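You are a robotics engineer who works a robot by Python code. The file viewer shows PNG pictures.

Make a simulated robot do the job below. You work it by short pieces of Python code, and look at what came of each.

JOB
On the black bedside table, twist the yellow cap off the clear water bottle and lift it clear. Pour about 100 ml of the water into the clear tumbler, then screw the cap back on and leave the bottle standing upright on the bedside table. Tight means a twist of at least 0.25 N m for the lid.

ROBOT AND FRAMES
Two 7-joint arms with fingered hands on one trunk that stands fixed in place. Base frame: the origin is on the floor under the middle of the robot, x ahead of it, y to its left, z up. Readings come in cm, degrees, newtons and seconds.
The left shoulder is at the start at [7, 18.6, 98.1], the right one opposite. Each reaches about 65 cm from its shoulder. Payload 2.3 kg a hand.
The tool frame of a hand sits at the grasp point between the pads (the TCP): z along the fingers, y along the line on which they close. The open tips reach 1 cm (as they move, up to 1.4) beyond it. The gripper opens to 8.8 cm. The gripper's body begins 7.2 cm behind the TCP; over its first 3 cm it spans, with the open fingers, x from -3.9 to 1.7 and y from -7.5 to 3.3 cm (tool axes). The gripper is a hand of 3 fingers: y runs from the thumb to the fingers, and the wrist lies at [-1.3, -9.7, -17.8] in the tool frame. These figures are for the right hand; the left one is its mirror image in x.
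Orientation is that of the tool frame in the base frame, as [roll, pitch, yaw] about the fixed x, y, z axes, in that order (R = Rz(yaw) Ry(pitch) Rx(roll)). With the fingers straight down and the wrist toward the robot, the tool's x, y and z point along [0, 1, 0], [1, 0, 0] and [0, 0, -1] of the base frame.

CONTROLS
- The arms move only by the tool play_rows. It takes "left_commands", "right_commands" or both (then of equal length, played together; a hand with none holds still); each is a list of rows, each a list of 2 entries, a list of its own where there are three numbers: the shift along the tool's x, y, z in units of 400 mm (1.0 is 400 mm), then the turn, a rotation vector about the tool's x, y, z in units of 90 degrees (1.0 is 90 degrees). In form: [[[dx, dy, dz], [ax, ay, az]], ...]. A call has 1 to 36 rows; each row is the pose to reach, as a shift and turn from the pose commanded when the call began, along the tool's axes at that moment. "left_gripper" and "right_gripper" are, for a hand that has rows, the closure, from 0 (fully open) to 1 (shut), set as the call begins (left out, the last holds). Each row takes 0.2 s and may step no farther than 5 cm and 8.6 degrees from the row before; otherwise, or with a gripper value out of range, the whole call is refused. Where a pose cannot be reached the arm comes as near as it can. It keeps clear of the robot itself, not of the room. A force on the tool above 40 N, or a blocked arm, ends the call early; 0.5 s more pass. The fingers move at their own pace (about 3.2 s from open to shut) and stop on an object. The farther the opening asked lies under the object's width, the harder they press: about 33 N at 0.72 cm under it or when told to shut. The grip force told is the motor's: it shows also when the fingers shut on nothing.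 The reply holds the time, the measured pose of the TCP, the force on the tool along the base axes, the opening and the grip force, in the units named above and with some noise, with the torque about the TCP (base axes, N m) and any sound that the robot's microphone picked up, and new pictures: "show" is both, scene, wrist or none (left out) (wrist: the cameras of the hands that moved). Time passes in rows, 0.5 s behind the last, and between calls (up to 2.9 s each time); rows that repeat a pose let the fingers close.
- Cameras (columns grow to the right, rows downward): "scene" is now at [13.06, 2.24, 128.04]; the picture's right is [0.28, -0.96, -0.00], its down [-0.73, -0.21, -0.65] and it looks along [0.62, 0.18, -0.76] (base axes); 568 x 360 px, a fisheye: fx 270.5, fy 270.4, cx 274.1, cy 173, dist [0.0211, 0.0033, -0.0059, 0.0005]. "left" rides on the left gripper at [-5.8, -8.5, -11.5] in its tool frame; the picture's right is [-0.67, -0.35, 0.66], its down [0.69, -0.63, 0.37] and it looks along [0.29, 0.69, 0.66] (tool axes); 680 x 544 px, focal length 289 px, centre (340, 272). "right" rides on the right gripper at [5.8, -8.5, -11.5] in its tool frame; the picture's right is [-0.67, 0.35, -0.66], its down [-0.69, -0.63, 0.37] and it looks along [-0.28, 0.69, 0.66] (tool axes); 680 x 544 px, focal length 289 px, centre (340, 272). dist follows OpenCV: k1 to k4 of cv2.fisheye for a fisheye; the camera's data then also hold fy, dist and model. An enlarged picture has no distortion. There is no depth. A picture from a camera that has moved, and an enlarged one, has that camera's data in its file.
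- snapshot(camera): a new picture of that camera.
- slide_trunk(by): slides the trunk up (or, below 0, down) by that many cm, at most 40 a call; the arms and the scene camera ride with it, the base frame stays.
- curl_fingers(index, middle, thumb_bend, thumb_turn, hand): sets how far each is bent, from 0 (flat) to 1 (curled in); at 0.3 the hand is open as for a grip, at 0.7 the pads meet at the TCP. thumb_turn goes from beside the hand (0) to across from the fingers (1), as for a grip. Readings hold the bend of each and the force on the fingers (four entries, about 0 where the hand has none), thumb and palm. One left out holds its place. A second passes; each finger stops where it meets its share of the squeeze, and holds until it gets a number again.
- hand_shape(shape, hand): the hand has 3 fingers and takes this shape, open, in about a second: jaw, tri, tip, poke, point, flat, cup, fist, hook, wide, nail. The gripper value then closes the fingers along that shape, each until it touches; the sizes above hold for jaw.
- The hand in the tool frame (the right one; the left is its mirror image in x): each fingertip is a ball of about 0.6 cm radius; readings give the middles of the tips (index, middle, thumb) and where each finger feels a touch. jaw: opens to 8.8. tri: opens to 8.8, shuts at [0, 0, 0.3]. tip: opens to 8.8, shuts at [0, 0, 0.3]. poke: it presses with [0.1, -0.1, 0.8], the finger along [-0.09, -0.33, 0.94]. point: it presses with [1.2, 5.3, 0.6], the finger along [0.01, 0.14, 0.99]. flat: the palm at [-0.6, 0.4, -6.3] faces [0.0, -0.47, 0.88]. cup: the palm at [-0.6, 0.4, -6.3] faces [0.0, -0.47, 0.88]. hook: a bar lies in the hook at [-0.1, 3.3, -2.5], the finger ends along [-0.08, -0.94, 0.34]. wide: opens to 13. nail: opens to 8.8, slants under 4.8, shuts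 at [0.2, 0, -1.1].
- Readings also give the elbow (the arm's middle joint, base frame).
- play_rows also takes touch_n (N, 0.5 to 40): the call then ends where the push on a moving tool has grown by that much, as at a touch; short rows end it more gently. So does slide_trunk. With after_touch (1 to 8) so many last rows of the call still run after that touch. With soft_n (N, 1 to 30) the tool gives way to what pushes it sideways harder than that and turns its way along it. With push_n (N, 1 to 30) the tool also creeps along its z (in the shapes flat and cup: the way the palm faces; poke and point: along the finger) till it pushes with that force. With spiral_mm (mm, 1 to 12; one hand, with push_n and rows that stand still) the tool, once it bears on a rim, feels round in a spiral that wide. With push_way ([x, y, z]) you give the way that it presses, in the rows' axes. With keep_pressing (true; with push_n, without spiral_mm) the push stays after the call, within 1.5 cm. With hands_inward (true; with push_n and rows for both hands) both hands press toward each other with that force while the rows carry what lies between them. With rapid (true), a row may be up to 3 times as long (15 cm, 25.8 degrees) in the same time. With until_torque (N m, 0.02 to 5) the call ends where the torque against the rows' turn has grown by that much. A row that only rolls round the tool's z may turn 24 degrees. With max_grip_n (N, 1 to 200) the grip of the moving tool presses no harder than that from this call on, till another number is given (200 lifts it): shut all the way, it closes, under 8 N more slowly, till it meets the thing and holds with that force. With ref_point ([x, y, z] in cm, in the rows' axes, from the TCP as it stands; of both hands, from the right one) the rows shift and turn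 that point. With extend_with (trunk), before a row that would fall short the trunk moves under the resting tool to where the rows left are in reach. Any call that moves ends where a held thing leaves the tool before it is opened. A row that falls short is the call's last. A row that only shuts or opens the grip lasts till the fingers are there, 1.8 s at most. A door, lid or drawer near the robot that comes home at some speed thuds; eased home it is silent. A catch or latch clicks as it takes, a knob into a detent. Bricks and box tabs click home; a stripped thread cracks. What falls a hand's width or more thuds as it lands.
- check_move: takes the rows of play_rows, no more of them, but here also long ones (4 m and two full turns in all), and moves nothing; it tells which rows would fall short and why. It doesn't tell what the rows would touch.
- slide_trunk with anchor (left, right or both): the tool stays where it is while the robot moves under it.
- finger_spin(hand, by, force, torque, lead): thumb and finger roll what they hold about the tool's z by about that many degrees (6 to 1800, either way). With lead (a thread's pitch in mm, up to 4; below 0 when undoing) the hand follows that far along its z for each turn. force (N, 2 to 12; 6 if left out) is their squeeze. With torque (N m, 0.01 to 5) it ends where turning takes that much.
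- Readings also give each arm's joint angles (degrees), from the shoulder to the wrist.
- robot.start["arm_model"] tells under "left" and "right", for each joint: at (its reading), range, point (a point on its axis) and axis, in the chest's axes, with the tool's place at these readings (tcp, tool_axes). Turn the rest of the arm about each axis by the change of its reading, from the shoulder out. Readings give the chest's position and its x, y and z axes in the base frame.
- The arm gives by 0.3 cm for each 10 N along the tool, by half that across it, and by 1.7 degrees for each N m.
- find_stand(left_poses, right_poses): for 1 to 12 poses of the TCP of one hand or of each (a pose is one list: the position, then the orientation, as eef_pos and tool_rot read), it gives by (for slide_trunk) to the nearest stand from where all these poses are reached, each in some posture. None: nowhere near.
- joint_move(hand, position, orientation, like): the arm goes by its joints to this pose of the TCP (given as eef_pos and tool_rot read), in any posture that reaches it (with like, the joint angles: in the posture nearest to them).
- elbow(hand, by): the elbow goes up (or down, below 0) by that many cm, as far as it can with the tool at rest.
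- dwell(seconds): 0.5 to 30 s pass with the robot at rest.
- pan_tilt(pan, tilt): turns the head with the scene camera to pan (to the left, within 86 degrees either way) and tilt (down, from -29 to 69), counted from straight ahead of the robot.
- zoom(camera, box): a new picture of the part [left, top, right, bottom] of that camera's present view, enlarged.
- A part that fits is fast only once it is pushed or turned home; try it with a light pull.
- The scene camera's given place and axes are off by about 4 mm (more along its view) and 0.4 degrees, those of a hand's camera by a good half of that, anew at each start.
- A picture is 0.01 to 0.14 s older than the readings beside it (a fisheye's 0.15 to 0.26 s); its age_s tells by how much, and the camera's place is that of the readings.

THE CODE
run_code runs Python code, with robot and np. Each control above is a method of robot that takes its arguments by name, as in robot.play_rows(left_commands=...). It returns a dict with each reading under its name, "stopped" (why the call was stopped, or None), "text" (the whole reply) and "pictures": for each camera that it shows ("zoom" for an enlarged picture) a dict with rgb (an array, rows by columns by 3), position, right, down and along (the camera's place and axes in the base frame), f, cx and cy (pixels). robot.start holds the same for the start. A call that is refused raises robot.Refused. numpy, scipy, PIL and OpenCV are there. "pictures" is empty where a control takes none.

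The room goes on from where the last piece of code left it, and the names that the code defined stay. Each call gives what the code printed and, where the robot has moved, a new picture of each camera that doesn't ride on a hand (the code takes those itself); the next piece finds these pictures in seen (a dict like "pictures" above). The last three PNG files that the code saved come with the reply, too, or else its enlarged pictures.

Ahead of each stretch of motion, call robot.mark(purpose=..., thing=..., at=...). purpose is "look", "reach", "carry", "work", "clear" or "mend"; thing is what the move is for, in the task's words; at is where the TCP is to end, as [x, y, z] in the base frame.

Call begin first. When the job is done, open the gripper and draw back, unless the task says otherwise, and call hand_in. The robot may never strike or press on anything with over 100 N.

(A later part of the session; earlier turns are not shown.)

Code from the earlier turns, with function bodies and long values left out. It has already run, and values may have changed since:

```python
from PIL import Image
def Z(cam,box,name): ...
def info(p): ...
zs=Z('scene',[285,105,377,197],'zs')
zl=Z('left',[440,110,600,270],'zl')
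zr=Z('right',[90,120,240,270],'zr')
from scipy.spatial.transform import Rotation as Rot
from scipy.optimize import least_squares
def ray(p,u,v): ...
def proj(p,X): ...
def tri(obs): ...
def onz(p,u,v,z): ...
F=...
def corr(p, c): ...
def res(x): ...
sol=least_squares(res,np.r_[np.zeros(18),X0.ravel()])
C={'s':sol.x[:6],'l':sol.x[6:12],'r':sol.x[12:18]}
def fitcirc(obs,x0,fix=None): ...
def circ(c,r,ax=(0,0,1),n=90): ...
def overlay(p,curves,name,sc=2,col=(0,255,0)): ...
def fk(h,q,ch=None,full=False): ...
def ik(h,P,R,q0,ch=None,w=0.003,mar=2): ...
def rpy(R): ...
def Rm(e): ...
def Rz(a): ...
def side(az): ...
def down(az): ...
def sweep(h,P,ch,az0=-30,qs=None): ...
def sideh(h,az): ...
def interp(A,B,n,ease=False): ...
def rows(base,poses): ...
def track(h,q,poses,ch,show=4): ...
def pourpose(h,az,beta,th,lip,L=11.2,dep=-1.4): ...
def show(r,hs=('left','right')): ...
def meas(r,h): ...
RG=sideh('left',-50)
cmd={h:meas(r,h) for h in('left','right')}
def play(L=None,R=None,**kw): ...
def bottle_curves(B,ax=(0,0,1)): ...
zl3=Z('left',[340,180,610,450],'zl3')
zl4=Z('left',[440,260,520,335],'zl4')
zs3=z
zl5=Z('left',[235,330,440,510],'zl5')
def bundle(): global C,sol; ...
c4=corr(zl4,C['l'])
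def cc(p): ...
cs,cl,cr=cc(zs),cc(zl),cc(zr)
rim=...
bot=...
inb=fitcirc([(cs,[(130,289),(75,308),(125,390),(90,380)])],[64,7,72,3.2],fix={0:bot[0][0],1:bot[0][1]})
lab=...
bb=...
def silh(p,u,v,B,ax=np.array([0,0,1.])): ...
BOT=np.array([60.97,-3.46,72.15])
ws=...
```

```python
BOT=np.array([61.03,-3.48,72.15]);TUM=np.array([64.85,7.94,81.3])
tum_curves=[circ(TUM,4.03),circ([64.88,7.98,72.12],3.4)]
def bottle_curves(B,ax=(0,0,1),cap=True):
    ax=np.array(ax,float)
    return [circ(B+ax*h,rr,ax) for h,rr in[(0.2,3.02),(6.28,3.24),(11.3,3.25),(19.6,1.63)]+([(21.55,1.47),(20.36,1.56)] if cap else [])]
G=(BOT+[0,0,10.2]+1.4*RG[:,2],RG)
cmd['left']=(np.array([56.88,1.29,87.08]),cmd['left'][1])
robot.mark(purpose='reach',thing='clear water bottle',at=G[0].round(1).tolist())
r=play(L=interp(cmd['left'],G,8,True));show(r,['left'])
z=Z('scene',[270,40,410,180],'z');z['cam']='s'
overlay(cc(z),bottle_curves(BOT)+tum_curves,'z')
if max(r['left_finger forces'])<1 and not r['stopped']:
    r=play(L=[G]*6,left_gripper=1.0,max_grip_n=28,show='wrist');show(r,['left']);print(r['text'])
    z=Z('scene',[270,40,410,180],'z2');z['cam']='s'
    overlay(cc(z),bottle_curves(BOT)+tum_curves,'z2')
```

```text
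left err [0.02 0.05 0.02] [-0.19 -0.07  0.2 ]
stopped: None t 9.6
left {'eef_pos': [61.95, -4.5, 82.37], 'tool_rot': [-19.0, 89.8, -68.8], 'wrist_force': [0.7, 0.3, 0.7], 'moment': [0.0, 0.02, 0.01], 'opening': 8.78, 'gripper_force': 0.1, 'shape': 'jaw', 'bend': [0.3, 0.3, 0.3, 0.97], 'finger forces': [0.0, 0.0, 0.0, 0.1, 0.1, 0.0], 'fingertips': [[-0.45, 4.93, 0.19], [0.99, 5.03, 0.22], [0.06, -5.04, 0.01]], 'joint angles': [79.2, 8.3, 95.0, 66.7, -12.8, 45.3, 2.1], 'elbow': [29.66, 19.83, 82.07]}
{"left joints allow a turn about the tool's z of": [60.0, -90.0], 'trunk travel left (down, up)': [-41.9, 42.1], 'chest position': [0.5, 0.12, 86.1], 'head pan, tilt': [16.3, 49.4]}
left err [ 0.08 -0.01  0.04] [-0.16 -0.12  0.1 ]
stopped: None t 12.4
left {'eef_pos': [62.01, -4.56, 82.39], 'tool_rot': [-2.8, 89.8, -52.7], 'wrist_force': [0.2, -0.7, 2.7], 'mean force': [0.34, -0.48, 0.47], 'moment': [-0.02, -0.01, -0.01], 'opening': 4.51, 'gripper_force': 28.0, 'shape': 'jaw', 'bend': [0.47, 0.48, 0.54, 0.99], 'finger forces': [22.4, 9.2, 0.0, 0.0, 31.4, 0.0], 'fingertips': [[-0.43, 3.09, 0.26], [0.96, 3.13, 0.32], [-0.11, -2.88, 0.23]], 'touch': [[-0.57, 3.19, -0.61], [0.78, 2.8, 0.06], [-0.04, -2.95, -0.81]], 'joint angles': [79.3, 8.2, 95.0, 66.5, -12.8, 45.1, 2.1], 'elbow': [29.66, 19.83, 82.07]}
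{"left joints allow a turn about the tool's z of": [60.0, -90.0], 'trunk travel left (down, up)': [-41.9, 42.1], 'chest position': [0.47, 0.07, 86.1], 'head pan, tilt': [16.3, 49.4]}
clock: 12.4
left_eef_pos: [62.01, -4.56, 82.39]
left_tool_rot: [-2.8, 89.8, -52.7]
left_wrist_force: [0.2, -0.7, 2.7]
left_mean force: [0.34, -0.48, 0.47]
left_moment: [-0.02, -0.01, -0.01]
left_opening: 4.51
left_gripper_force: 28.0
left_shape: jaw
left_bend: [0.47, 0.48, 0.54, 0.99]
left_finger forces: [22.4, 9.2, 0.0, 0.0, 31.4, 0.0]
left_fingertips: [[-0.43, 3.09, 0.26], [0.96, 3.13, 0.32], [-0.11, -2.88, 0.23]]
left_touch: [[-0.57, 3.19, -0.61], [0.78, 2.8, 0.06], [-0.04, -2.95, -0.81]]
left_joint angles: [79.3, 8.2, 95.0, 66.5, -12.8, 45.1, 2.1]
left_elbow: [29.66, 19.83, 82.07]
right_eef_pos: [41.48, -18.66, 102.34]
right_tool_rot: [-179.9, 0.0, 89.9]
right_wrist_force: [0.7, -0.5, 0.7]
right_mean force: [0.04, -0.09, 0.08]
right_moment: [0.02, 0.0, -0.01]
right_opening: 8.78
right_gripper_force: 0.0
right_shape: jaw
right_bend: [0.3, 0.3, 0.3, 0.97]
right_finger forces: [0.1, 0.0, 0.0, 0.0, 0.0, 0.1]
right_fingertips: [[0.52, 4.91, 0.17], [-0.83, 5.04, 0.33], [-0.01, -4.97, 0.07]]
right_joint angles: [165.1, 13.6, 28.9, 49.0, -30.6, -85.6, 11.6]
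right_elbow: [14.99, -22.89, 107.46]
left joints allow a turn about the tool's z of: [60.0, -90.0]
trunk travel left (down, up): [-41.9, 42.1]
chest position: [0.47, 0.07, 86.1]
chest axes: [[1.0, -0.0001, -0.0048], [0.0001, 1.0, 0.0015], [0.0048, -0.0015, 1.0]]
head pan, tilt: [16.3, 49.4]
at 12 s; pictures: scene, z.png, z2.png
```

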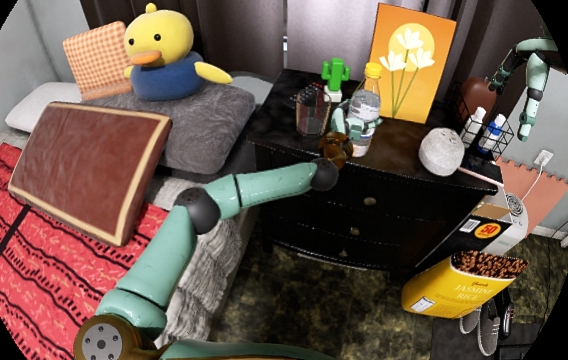

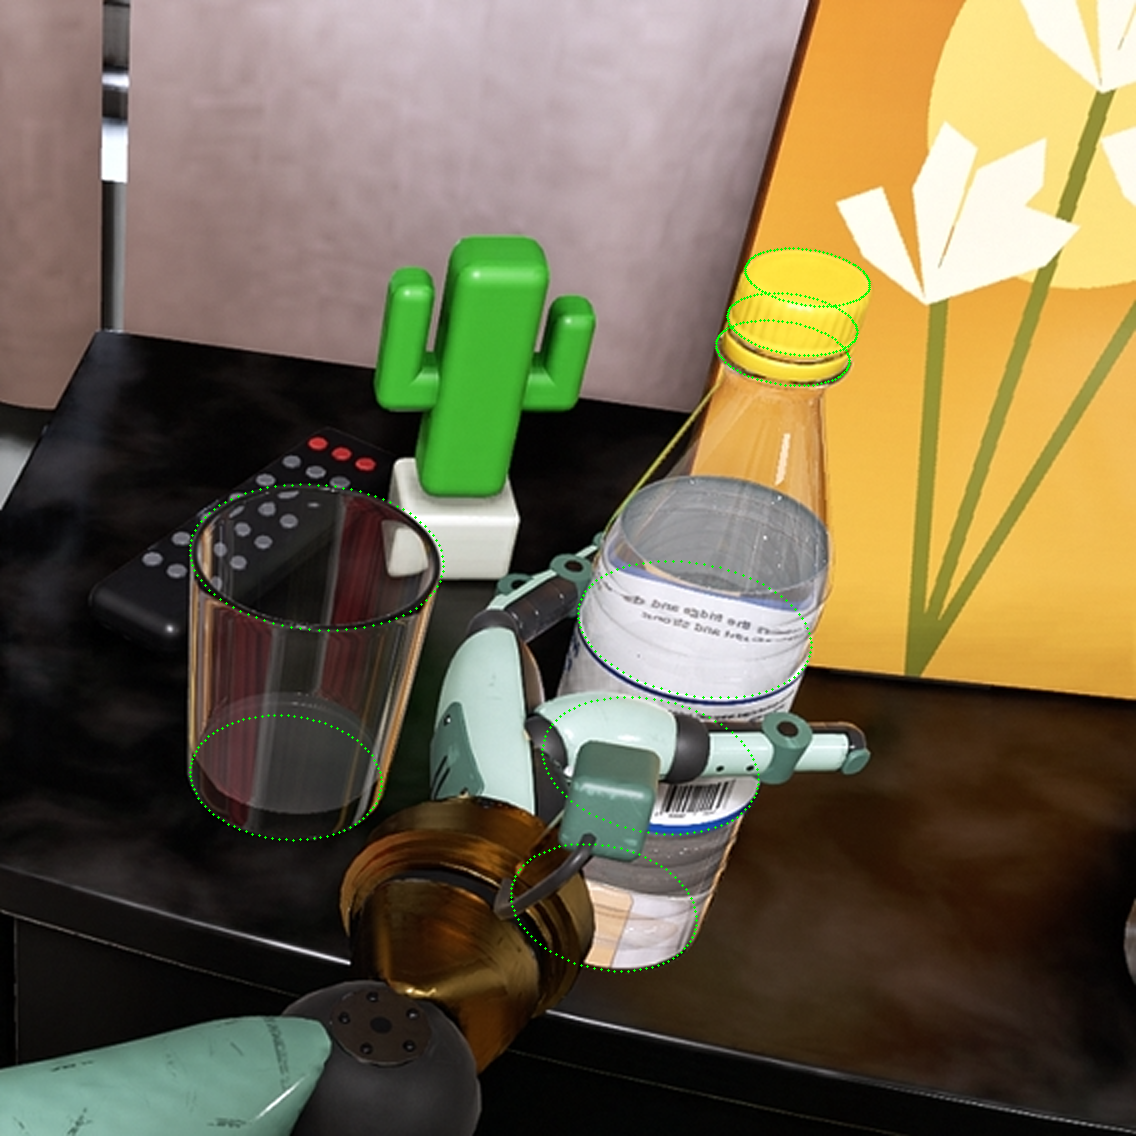

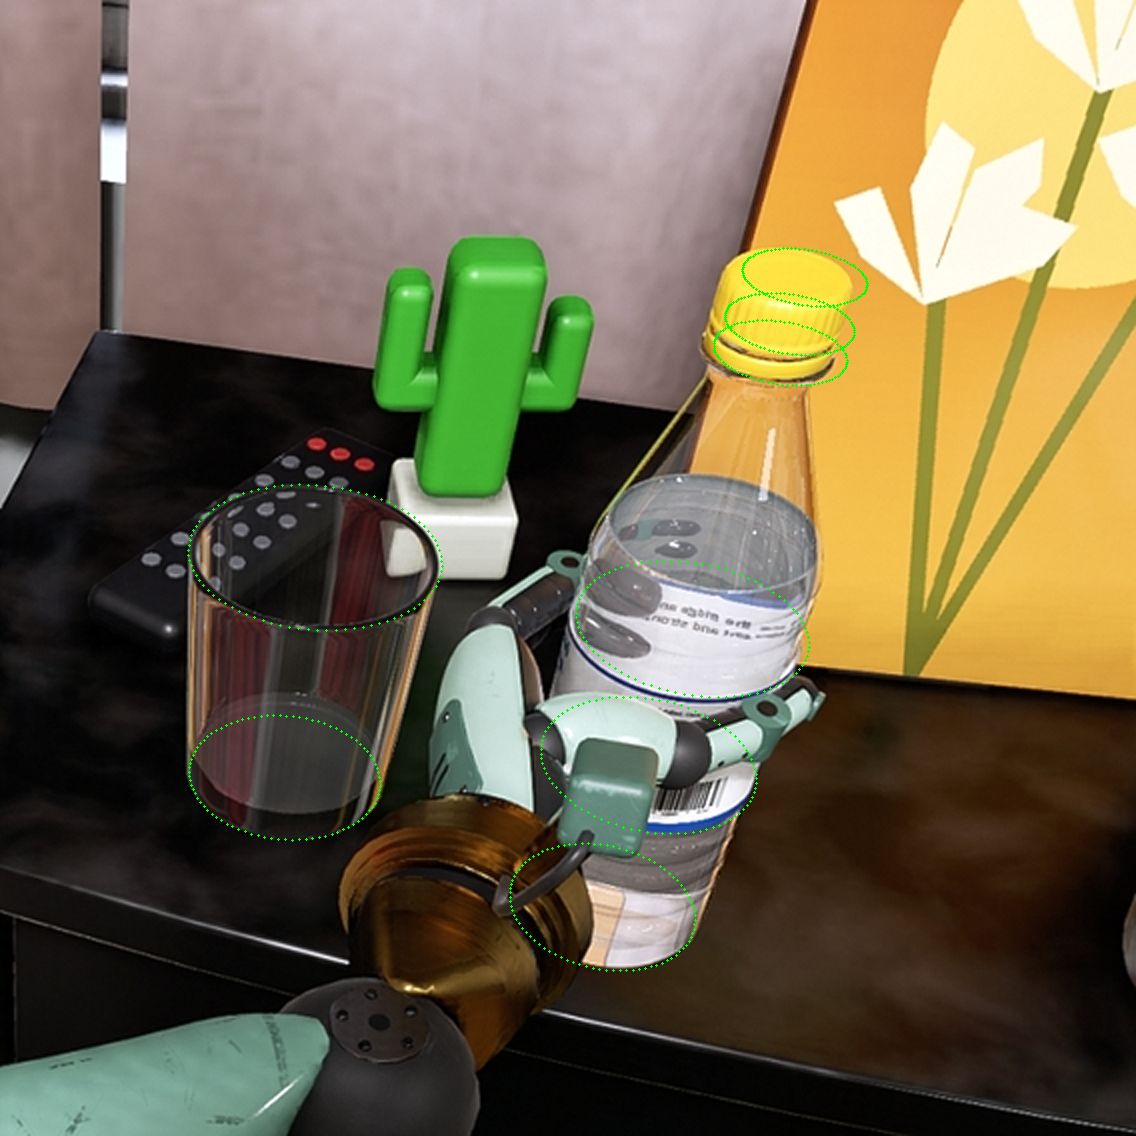

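```python
from scipy.interpolate import CubicSpline
def spline(pts,n,ease=True):
    pts=np.array(pts,float);d=np.r_[0,np.cumsum(np.linalg.norm(np.diff(pts,axis=0),axis=1))];d/=d[-1]
    s=np.arange(1,n+1)/n
    if ease:s=s*s*(3-2*s)
    return CubicSpline(d,pts,bc_type='natural')(s),s
def lpose(B,az):
    R=sideh('left',az);return (np.array(B)+[0,0,10.2]+1.4*R[:,2],R)
TW=np.array([39.5,-6,66.0]);n=22
pts,s=spline([BOT,BOT+[-0.7,0,2.2],[55,-4,75],[49,-4.8,73.4],[43.3,-5.6,68.8],TW],n)
Lp=[lpose(p,-50-18*t) for p,t in zip(pts,s)]
capP=TW+[0,0,21.3]
for a0 in (-45,-60,-75):
    Rp=[cmd['right']]*5+interp(cmd['right'],(capP+[0,0,5],down(a0)),n-5,True)
    sw=[(capP,down(a)) for a in range(a0,121,15)]
    print(a0,robot.check_move(left_commands=rows(cmd['left'],Lp+[Lp[-1]]*len(sw)),right_commands=rows(cmd['right'],Rp+sw))['text'])
```

```text
-45 every row is in reach
left fingertips at the last pose, as now bent (base frame): [[43.1, -6.4, 76.5], [43.1, -6.4, 75.2], [37.5, -8.6, 76.2]]
right fingertips at the last pose, as now bent (base frame): [[36.5, -2.0, 87.0], [37.7, -1.2, 86.9], [41.9, -10.3, 87.1]]
-60 every row is in reach
left fingertips at the last pose, as now bent (base frame): [[43.1, -6.4, 76.5], [43.1, -6.4, 75.2], [37.5, -8.6, 76.2]]
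right fingertips at the last pose, as now bent (base frame): [[36.5, -2.0, 87.0], [37.7, -1.2, 86.9], [41.9, -10.3, 87.1]]
-75 right hand would fall short: row 21, 22 (row 21: the arm would meet the robot's body; short by 0.4 cm and 2.0 degrees; another posture of the arm reaches the last pose; with extend_with the robot looks for a place from which the rows are in reach)
left fingertips at the last pose, as now bent (base frame): [[43.1, -6.4, 76.5], [43.1, -6.4, 75.2], [37.5, -8.6, 76.2]]
right fingertips at the last pose, as now bent (base frame): [[36.5, -2.0, 87.0], [37.7, -1.2, 86.9], [41.9, -10.3, 87.1]]
at 12 s; pictures: scene
```

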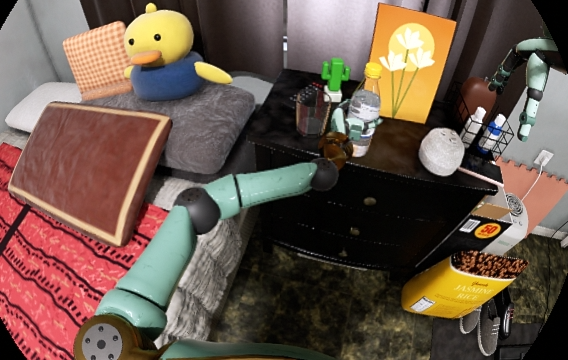

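```python
robot.mark(purpose='carry',thing='clear water bottle',at=Lp[-1][0].round(1).tolist())
Rp=[cmd['right']]*6+interp(cmd['right'],(capP+[0,0,4.5],down(-50)),n-6,True)
r=play(L=Lp,R=Rp,right_gripper=0.35,show='wrist');show(r)
Image.fromarray(r['pictures']['left']['rgb']).save('l.png');Image.fromarray(r['pictures']['right']['rgb']).save('r.png')
for h in('left','right'): print(proj(r['pictures'][h],capP))
```

```text
left err [0.02 0.03 0.03] [-0.01  0.3  -0.1 ]
right err [-0.13  0.05 -0.11] [-0.27  0.17  0.1 ]
stopped: None t 18.0
left {'eef_pos': [40.04, -7.27, 76.23], 'tool_rot': [-109.4, 89.7, -177.5], 'wrist_force': [-0.4, 0.7, -4.0], 'moment': [-0.08, -0.02, 0.0], 'opening': 4.44, 'gripper_force': 28.1, 'shape': 'jaw', 'bend': [0.48, 0.48, 0.54, 1.0], 'finger forces': [22.2, 9.1, 0.0, 0.1, 31.2, 0.0], 'fingertips': [[-0.43, 3.09, 0.26], [0.94, 3.13, 0.39], [0.01, -2.86, 0.19]], 'touch': [[-0.38, 3.17, -0.52], [0.97, 2.79, 0.03], [-0.05, -2.84, -0.81]], 'joint angles': [62.7, 26.2, 84.2, 125.9, -30.2, 69.9, -0.4], 'elbow': [25.94, 26.55, 76.1]}
right {'eef_pos': [39.37, -5.95, 91.69], 'tool_rot': [179.9, 0.3, 40.1], 'wrist_force': [-0.1, -0.2, -0.1], 'moment': [-0.06, -0.02, 0.01], 'opening': 5.84, 'gripper_force': 0.0, 'shape': 'jaw', 'bend': [0.44, 0.44, 0.44, 0.99], 'finger forces': [0.0, 0.0, 0.1, 0.0, 0.0, 0.0], 'fingertips': [[0.47, 3.47, 0.38], [-0.88, 3.33, 0.26], [-0.01, -3.5, 0.33]], 'joint angles': [161.8, -10.8, 39.4, 67.4, -40.8, -91.7, 89.2], 'elbow': [15.86, -12.86, 106.8]}
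{"left joints allow a turn about the tool's z of": [310.0, -360.0], "right joints allow a turn about the tool's z of": [10.0, -160.0], 'trunk travel left (down, up)': [-41.9, 42.1], 'chest position': [0.53, -0.02, 86.11], 'head pan, tilt': [16.3, 49.4]}
[[526.39 134.59]]
[[282.19 345.44]]
at 18 s; pictures: scene, l.png, r.png
```

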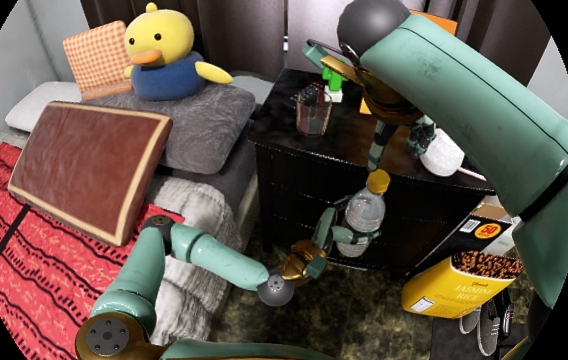

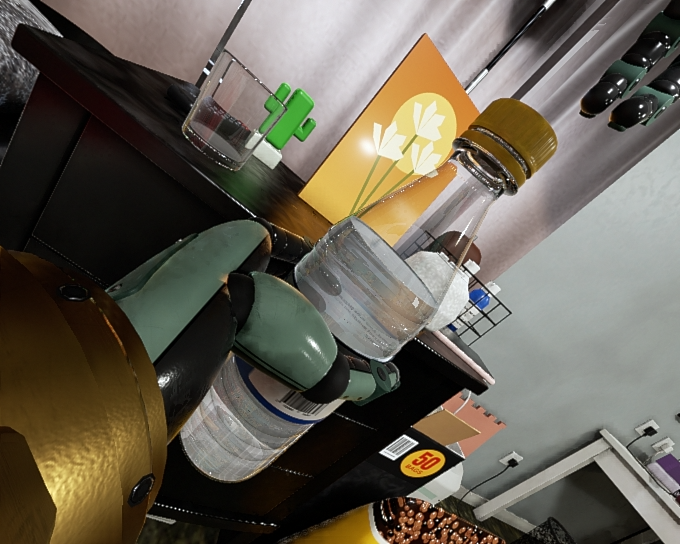

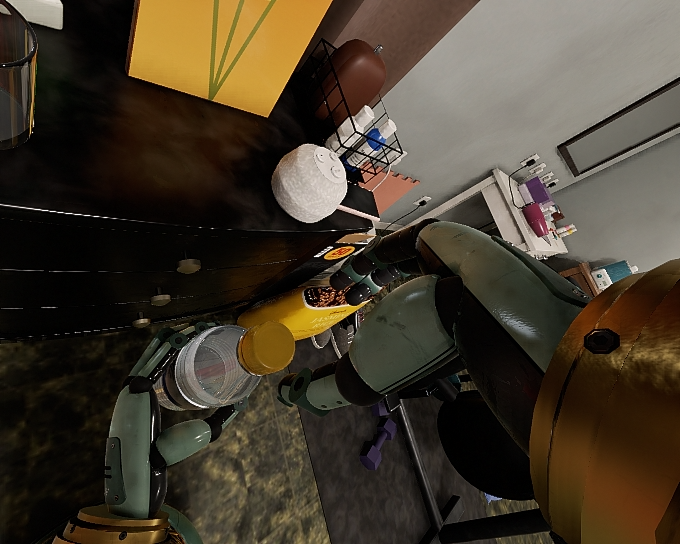

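```python
def ZA(cam,X,half,name):
    p=robot.snapshot(camera=cam)['pictures'][cam];p['cam']=cam[0]
    u,v=proj(cc(p),X)[0];H,W=p['rgb'].shape[:2]
    z=Z(cam,[int(max(0,u-half)),int(max(0,v-half)),int(min(W,u+half)),int(min(H,v+half))],name);z['cam']=cam[0];return z
X=capP+[0.3,0.5,-0.5]
a=ZA('left',X,75,'a');b=ZA('right',X,60,'b');c=ZA('scene',X-[0,0,6],60,'c')
for p in(a,b,c):info(p)
```

```text
{'position': [27.77, 0.18, 82.08], 'right': [-0.0757, -0.7384, 0.6701], 'down': [-0.4492, -0.5747, -0.6841], 'along': [0.8903, -0.3527, -0.2882], 'f': 1047.7, 'cx': -258.4, 'cy': 750.7, 'age_s': 0.024, 'cam': 'l'} (544, 680, 3)
{'position': [38.62, 4.27, 103.18], 'right': [-0.2875, -0.6942, 0.66], 'down': [-0.9303, 0.0385, -0.3648], 'along': [0.2278, -0.7188, -0.6568], 'f': 1309.6, 'cx': 648.3, 'cy': -58.9, 'age_s': 0.046, 'cam': 'r'} (544, 680, 3)
{'position': [13.11, 2.27, 116.03], 'right': [0.2807, -0.9598, -0.0009], 'down': [-0.7323, -0.2136, -0.6467], 'along': [0.6205, 0.1822, -0.7628], 'f': 1066.0, 'cx': -135.0, 'cy': 153.5, 'age_s': 0.211, 'cam': 's'} (568, 568, 3)
at 18 s; pictures: a.png, b.png, c.png
```

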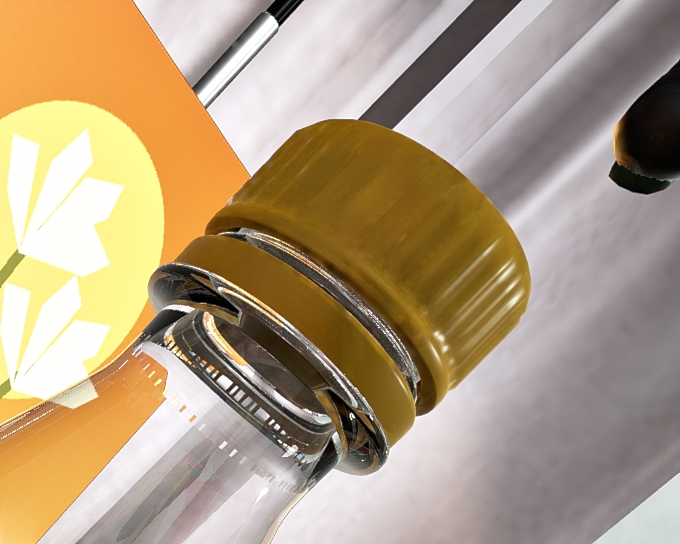

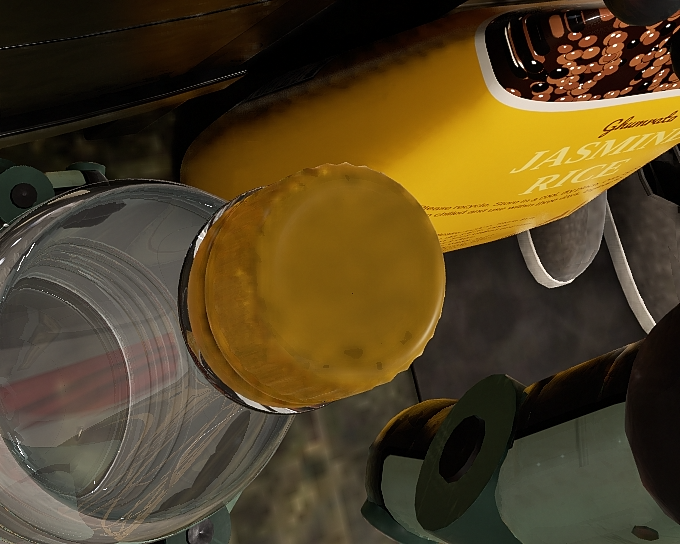

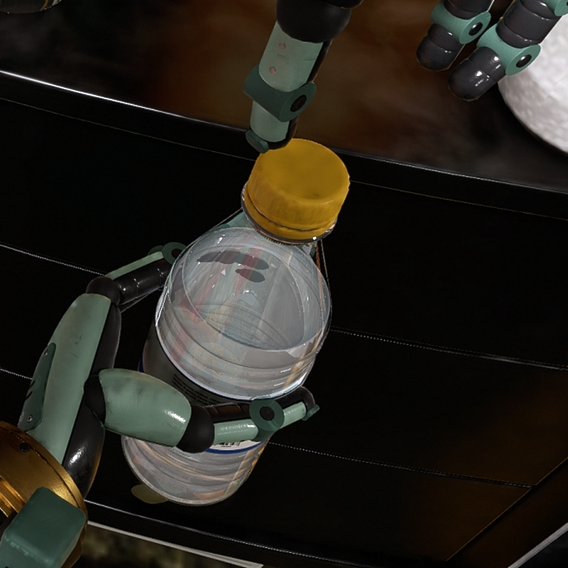

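```python
lf=robot.snapshot(camera='left')['pictures']['left'];lf['cam']='l'
def circ_res(p,pts,cen,rr,ax):
    Cc=circ(cen,rr,ax,721);o=[]
    for u,v in pts:
        O,d=ray(p,u,v);D=Cc-O;perp=D-np.outer(D@d,d);dist=np.linalg.norm(perp,axis=1);i=dist.argmin()
        pc=(cen-O)-((cen-O)@d)*d
        o.append(dist[i]*np.sign(perp[i]@(perp[i]-pc)))
    return o
def fitbottle(obs,x0,h0=21.55,pr=None):
    def f(x):
        ax=np.array([x[3],x[4],1]);ax/=np.linalg.norm(ax);o=[]
        for p,h,rr,pts,w in obs: o+=[w*e for e in circ_res(cc(p),pts,x[:3]+ax*(h-h0),rr,ax)]
        if pr is not None:o+=list((x[3:]-pr[0])*pr[1])
        return np.array(o)
    s=least_squares(f,np.r_[x0,0,0],diff_step=None,x_scale=[1,1,1,.1,.1],jac='3-point');ax=np.array([*s.x[3:],1]);return s.x[:3],ax/np.linalg.norm(ax),s.fun
obs=[(a,21.5,1.48,[(300,128),(335,119),(400,132),(470,180),(520,245),(529,295)],1),
(a,20.36,1.56,[(206,232),(250,229),(330,268),(400,340),(422,412)],1),
(a,19.6,1.63,[(148,290),(175,262),(388,455),(360,476)],1),
(b,21.55,1.47,[(345,164),(420,205),(445,275),(420,355)],1),
(b,19.6,1.63,[(178,295),(200,235),(215,385),(280,413)],1),
(c,21.55,1.47,[(300,138),(335,152),(350,180)],.5),
(c,0.2,3.02,[(140,482),(190,506),(225,498)],.5),
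(c,19.6,1.63,[(242,205),(270,235),(305,243)],.5),
(lf,0.2,3.02,[(185,450),(205,475),(230,483)],1),
(lf,6.28,3.24,[(243,378),(270,410),(300,423)],1)]
ct_,ax_,e=fitbottle(obs,capP);print(ct_,np.degrees(ax_[:2]),e)
B=ct_-ax_*21.55
PL,RL=meas(r,'left');PR,RR=meas(r,'right')
tips=[circ(PR+RR@t,0.6,[1,0,-1],30) for t in r['right_fingertips']]
overlay(cc(lf),bottle_curves(B,ax_)+tum_curves+[circ(PR+RR@t,0.6,PR+RR@t-lf['position'],30) for t in r['right_fingertips']],'o1');overlay(cc(b),bottle_curves(B,ax_),'o2');overlay(cc(c),bottle_curves(B,ax_)+tips,'o3')
print('in hand',RL.T@(ct_-PL),RL.T@ax_)
```

```text
[39.62 -5.4  87.42] [0.14 2.23] [ 0.05 -0.01 -0.08 -0.1  -0.11 -0.13  0.09  0.11  0.04  0.05 -0.1   0.04 -0.06 -0.15 -0.12 -0.11  0.06  0.14  0.13 -0.15 -0.14 -0.02  0.09  0.06
  0.04 -0.02 -0.03  0.    0.03 -0.02 -0.05 -0.08  0.03 -0.01 -0.03  0.03  0.01  0.02]
in hand [-11.19   0.25  -1.91] [-1.    0.01 -0.04]
at 18 s; pictures: o1.png, o2.png, o3.png
```

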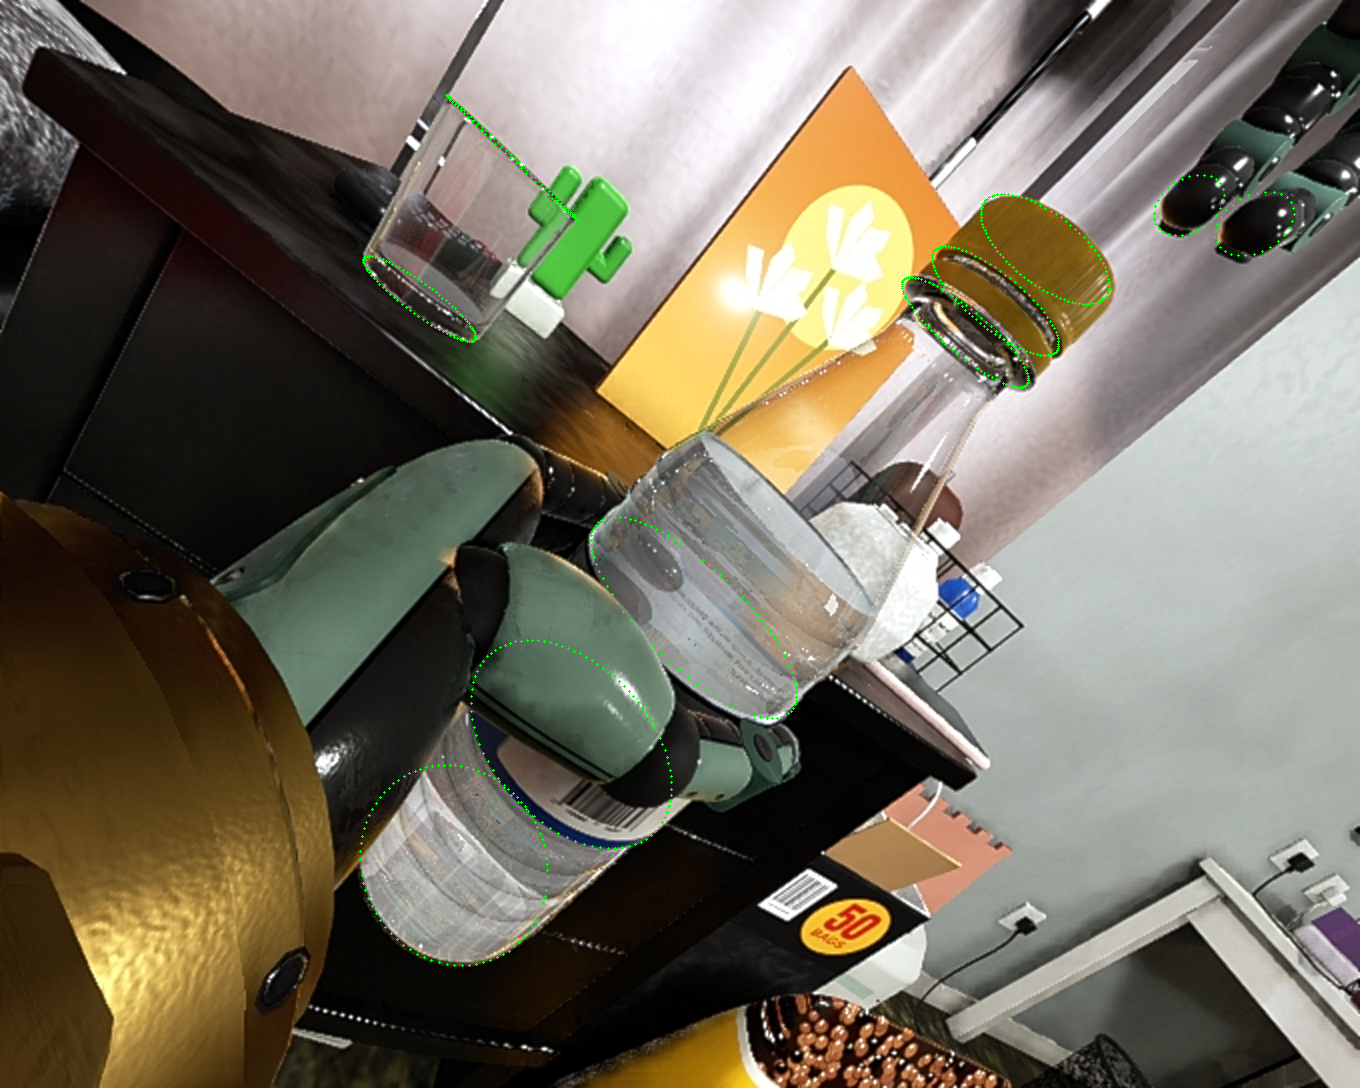

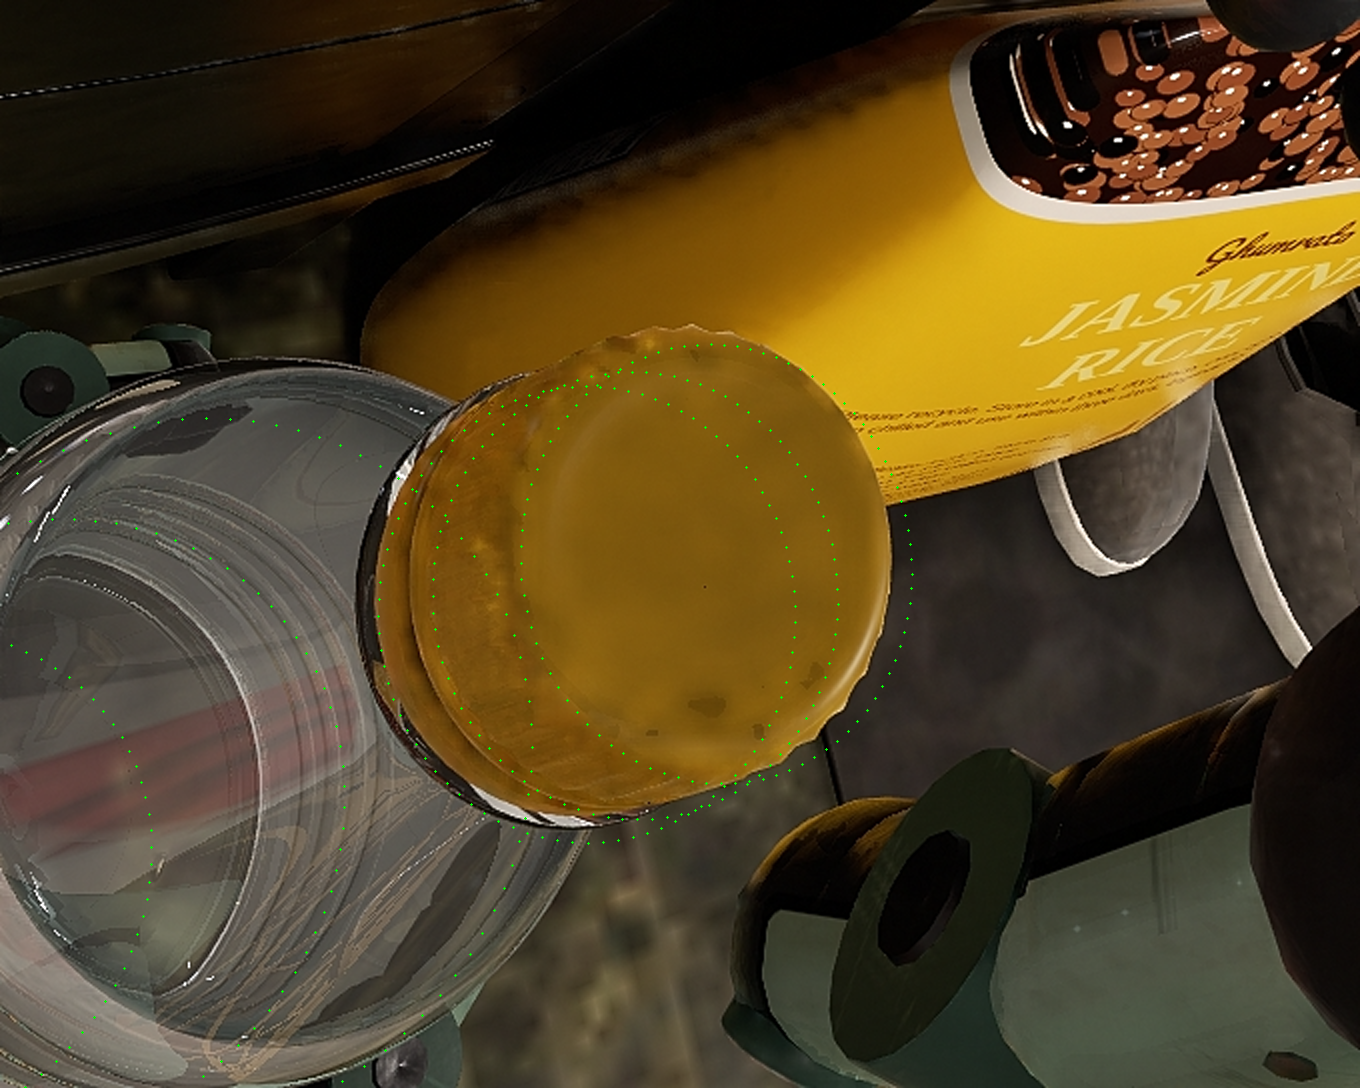

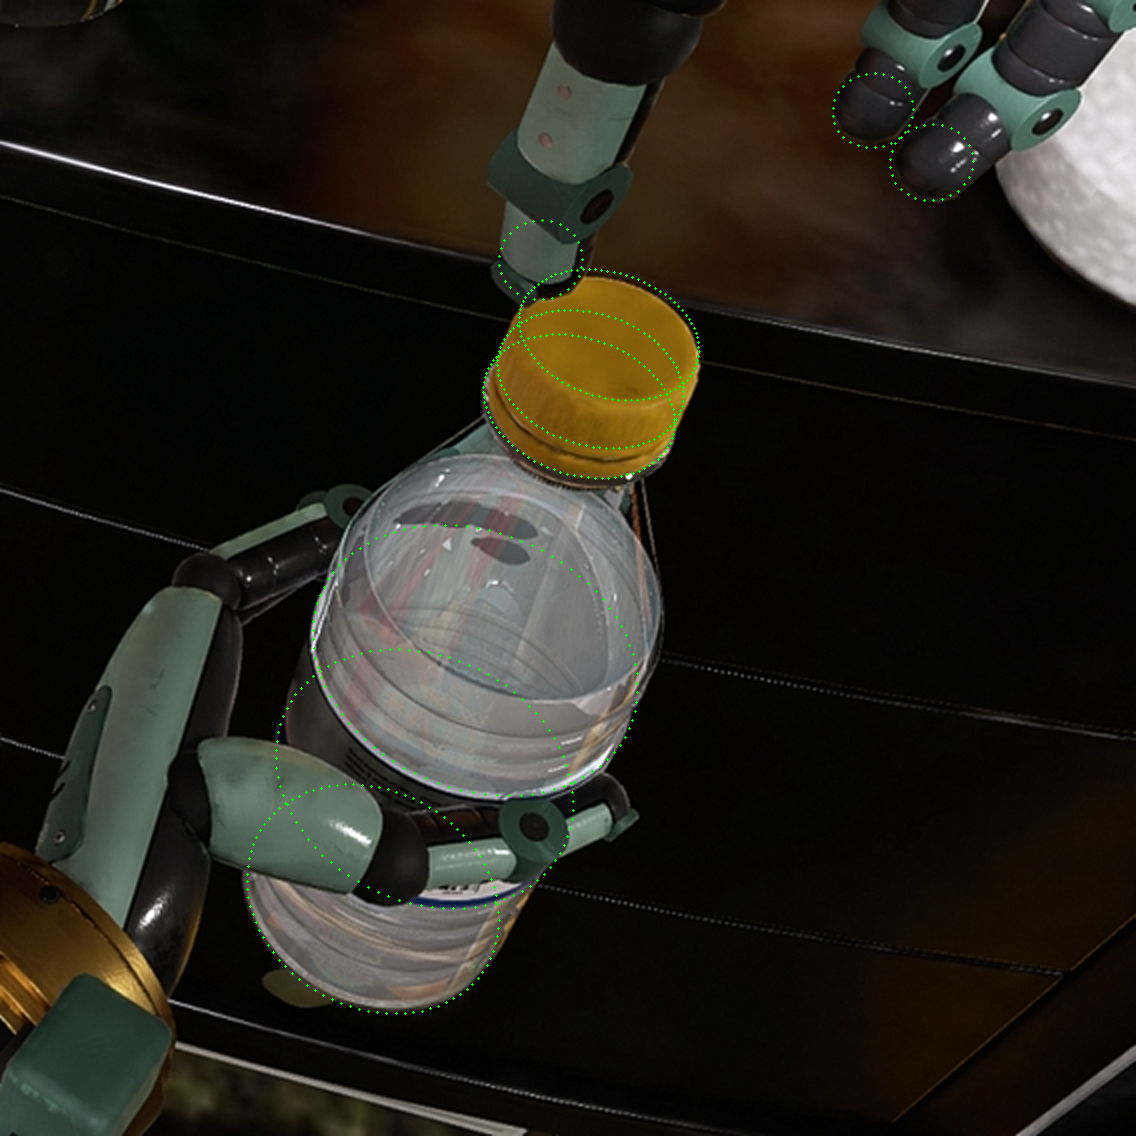

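```python
def rot_about(pose,pt,Rd): return (pt+Rd@(pose[0]-pt),Rd@pose[1])
CT=np.array([39.64,-5.37,87.40])
Rd=Rot.from_rotvec(np.cross(ax_,[0,0,1])).as_matrix()
LT=rot_about(cmd['left'],CT,Rd)
cmd['right']=(np.array([39.45,-5.92,91.72]),cmd['right'][1])
coff=np.array([-0.12,0.03,0])
def cappose(az,dz=0,ct=None):
    R=down(az);return ((CT if ct is None else ct)+[0,0,-0.17+dz]-R@coff,R)
T=cappose(-52)
robot.mark(purpose='reach',thing='yellow cap',at=T[0].round(1).tolist())
r=play(L=interp(cmd['left'],LT,6,True),R=interp(cmd['right'],T,6,True),right_gripper=0.45);show(r,['right'])
a=ZA('left',CT,100,'a')
if not r['stopped'] and max(r['right_finger forces'])<1:
    r=play(R=[T]*4,right_gripper=1.0,max_grip_n=30);show(r)
    a=ZA('left',CT,100,'a2');b=ZA('right',CT,80,'b')
```

```text
left err [-0.03 -0.15 -0.05] [-0.13  0.18  0.  ]
right err [-0.03 -0.13  0.  ] [0.08 0.06 0.3 ]
stopped: None t 19.7
right {'eef_pos': [39.69, -5.4, 87.23], 'tool_rot': [-179.9, 0.0, 38.3], 'wrist_force': [-0.7, 0.3, -0.3], 'moment': [-0.04, -0.02, 0.0], 'opening': 4.82, 'gripper_force': 0.0, 'shape': 'jaw', 'bend': [0.48, 0.48, 0.48, 1.0], 'finger forces': [0.1, 0.1, 0.0, 0.0, 0.0, 0.1], 'fingertips': [[0.48, 2.97, 0.43], [-0.92, 3.01, 0.32], [-0.03, -3.12, 0.26]], 'joint angles': [157.2, -8.4, 44.8, 76.8, -47.2, -87.6, 101.6], 'elbow': [17.44, -13.56, 106.23]}
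{"left joints allow a turn about the tool's z of": [310.0, -360.0], "right joints allow a turn about the tool's z of": [10.0, -170.0], 'trunk travel left (down, up)': [-41.9, 42.1], 'chest position': [0.39, 0.16, 86.03], 'head pan, tilt': [16.3, 49.4]}
right err [-0.05 -0.11 -0.03] [-0.3  -0.11  0.3 ]
stopped: None t 21.8
left {'eef_pos': [40.03, -6.98, 76.11], 'tool_rot': [158.5, 87.9, 90.5], 'wrist_force': [-0.8, 0.1, -2.7], 'mean force': [-0.47, 0.04, -4.32], 'moment': [-0.02, -0.1, 0.03], 'opening': 4.45, 'gripper_force': 27.8, 'shape': 'jaw', 'bend': [0.48, 0.48, 0.54, 1.0], 'finger forces': [21.6, 8.9, 0.0, 0.0, 31.2, 0.0], 'fingertips': [[-0.43, 3.09, 0.26], [0.94, 3.13, 0.39], [0.12, -2.91, 0.22]], 'touch': [[-0.51, 3.19, -0.62], [1.05, 2.76, 0.03], [0.04, -2.94, -0.73]], 'joint angles': [64.2, 27.5, 84.0, 127.4, -28.2, 70.2, -2.4], 'elbow': [26.08, 27.16, 76.19]}
right {'eef_pos': [39.67, -5.38, 87.2], 'tool_rot': [179.7, 0.1, 38.3], 'wrist_force': [0.7, -0.9, -0.1], 'mean force': [0.4, -0.12, -0.1], 'moment': [-0.05, -0.06, -0.02], 'opening': 1.97, 'gripper_force': 29.8, 'shape': 'jaw', 'bend': [0.61, 0.6, 0.57, 1.0], 'finger forces': [19.8, 10.3, 0.1, 0.1, 28.5, 0.0], 'fingertips': [[0.43, 1.6, 0.25], [-0.91, 1.69, 0.24], [0.06, -1.89, 0.13]], 'touch': [[0.35, 1.36, 0.24], [-0.84, 1.41, 0.3], [0.01, -1.64, 0.24]], 'joint angles': [157.3, -8.5, 44.8, 76.9, -47.2, -87.5, 101.7], 'elbow': [17.44, -13.56, 106.23]}
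{"right joints allow a turn about the tool's z of": [10.0, -170.0], 'trunk travel left (down, up)': [-41.9, 42.1], 'chest position': [0.39, 0.16, 86.03], 'head pan, tilt': [16.3, 49.4]}
at 22 s; pictures: scene, a.png, a2.png, b.png
```

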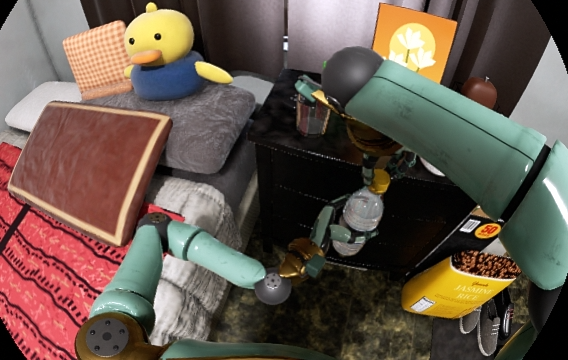

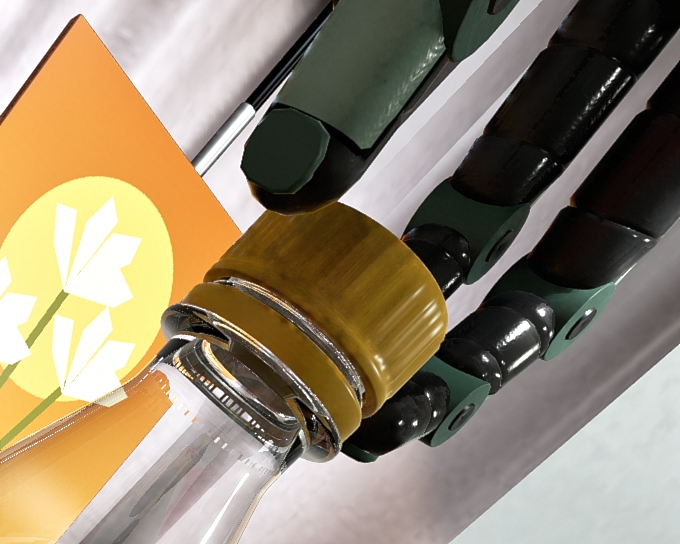

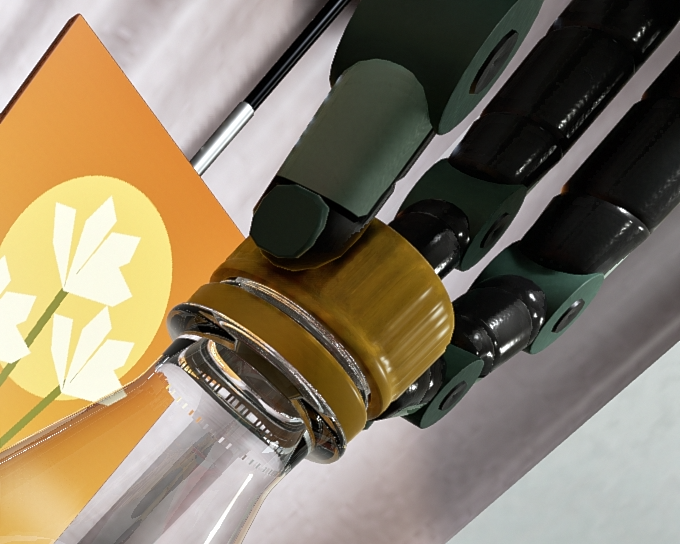

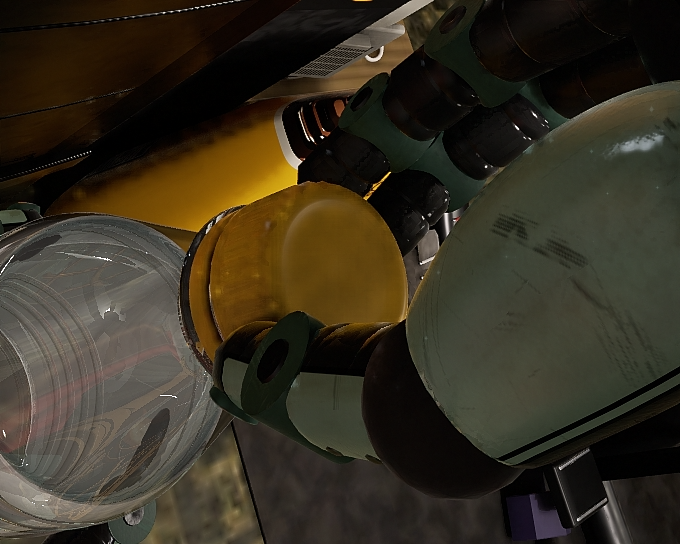

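```python
coff=np.array([-0.17,-0.04,0])
CT=cmd['right'][0]+cmd['right'][1]@coff+[0,0,0.17];print(CT)
lead=0.27/360
def twist(a0,a1,dz0,n):
    return [cappose(a,dz0+lead*(a-a0)) for a in np.linspace(a0,a1,n+1)[1:]]
robot.mark(purpose='work',thing='yellow cap',at=T[0].round(1).tolist())
r=play(R=twist(-52,-12,0,7),until_torque=1.2);show(r)
a=ZA('left',CT,100,'a');b=ZA('right',CT,80,'b')
lf2=robot.snapshot(camera='left')['pictures']['left'];Image.fromarray(lf2['rgb']).save('l.png')
```

```text
[39.56 -5.35 87.4 ]
right err [-0.01 -0.07 -0.06] [-0.04 -0.2  -0.5 ]
stopped: None t 23.7
left {'eef_pos': [40.07, -6.97, 76.13], 'tool_rot': [155.7, 87.9, 88.5], 'wrist_force': [-1.4, 0.7, -2.4], 'moment': [-0.03, -0.1, 0.5], 'opening': 4.4, 'gripper_force': 28.5, 'shape': 'jaw', 'bend': [0.48, 0.48, 0.55, 1.0], 'finger forces': [20.4, 8.1, 0.0, 0.0, 32.1, 0.0], 'fingertips': [[-0.33, 3.04, 0.24], [0.99, 2.97, 0.28], [-0.16, -2.87, 0.19]], 'touch': [[-0.56, 3.32, -1.2], [1.06, 2.71, 0.08], [-0.07, -2.94, -0.66]], 'joint angles': [63.8, 27.1, 84.0, 127.3, -28.4, 71.3, -2.5], 'elbow': [26.38, 27.12, 76.55]}
right {'eef_pos': [39.62, -5.26, 87.2], 'tool_rot': [179.8, 0.0, 77.5], 'wrist_force': [3.0, -1.2, 0.0], 'moment': [-0.09, -0.13, -0.51], 'opening': 1.83, 'gripper_force': 29.8, 'shape': 'jaw', 'bend': [0.6, 0.63, 0.58, 0.96], 'finger forces': [21.4, 15.5, 0.0, 0.1, 35.1, 0.0], 'fingertips': [[0.61, 1.71, 0.42], [-1.01, 1.36, 0.34], [1.03, -1.77, 0.14]], 'touch': [[0.68, 1.41, 0.29], [-0.68, 1.19, 0.68], [0.84, -1.48, 0.11]], 'joint angles': [160.1, 10.3, 51.8, 97.4, -59.5, -66.7, 77.8], 'elbow': [16.01, -20.76, 107.15]}
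{"right joints allow a turn about the tool's z of": [50.0, -130.0], 'trunk travel left (down, up)': [-41.9, 42.1], 'chest position': [0.37, -0.04, 86.21], 'head pan, tilt': [16.3, 49.4]}
at 24 s; pictures: scene, a.png, b.png, l.png
```

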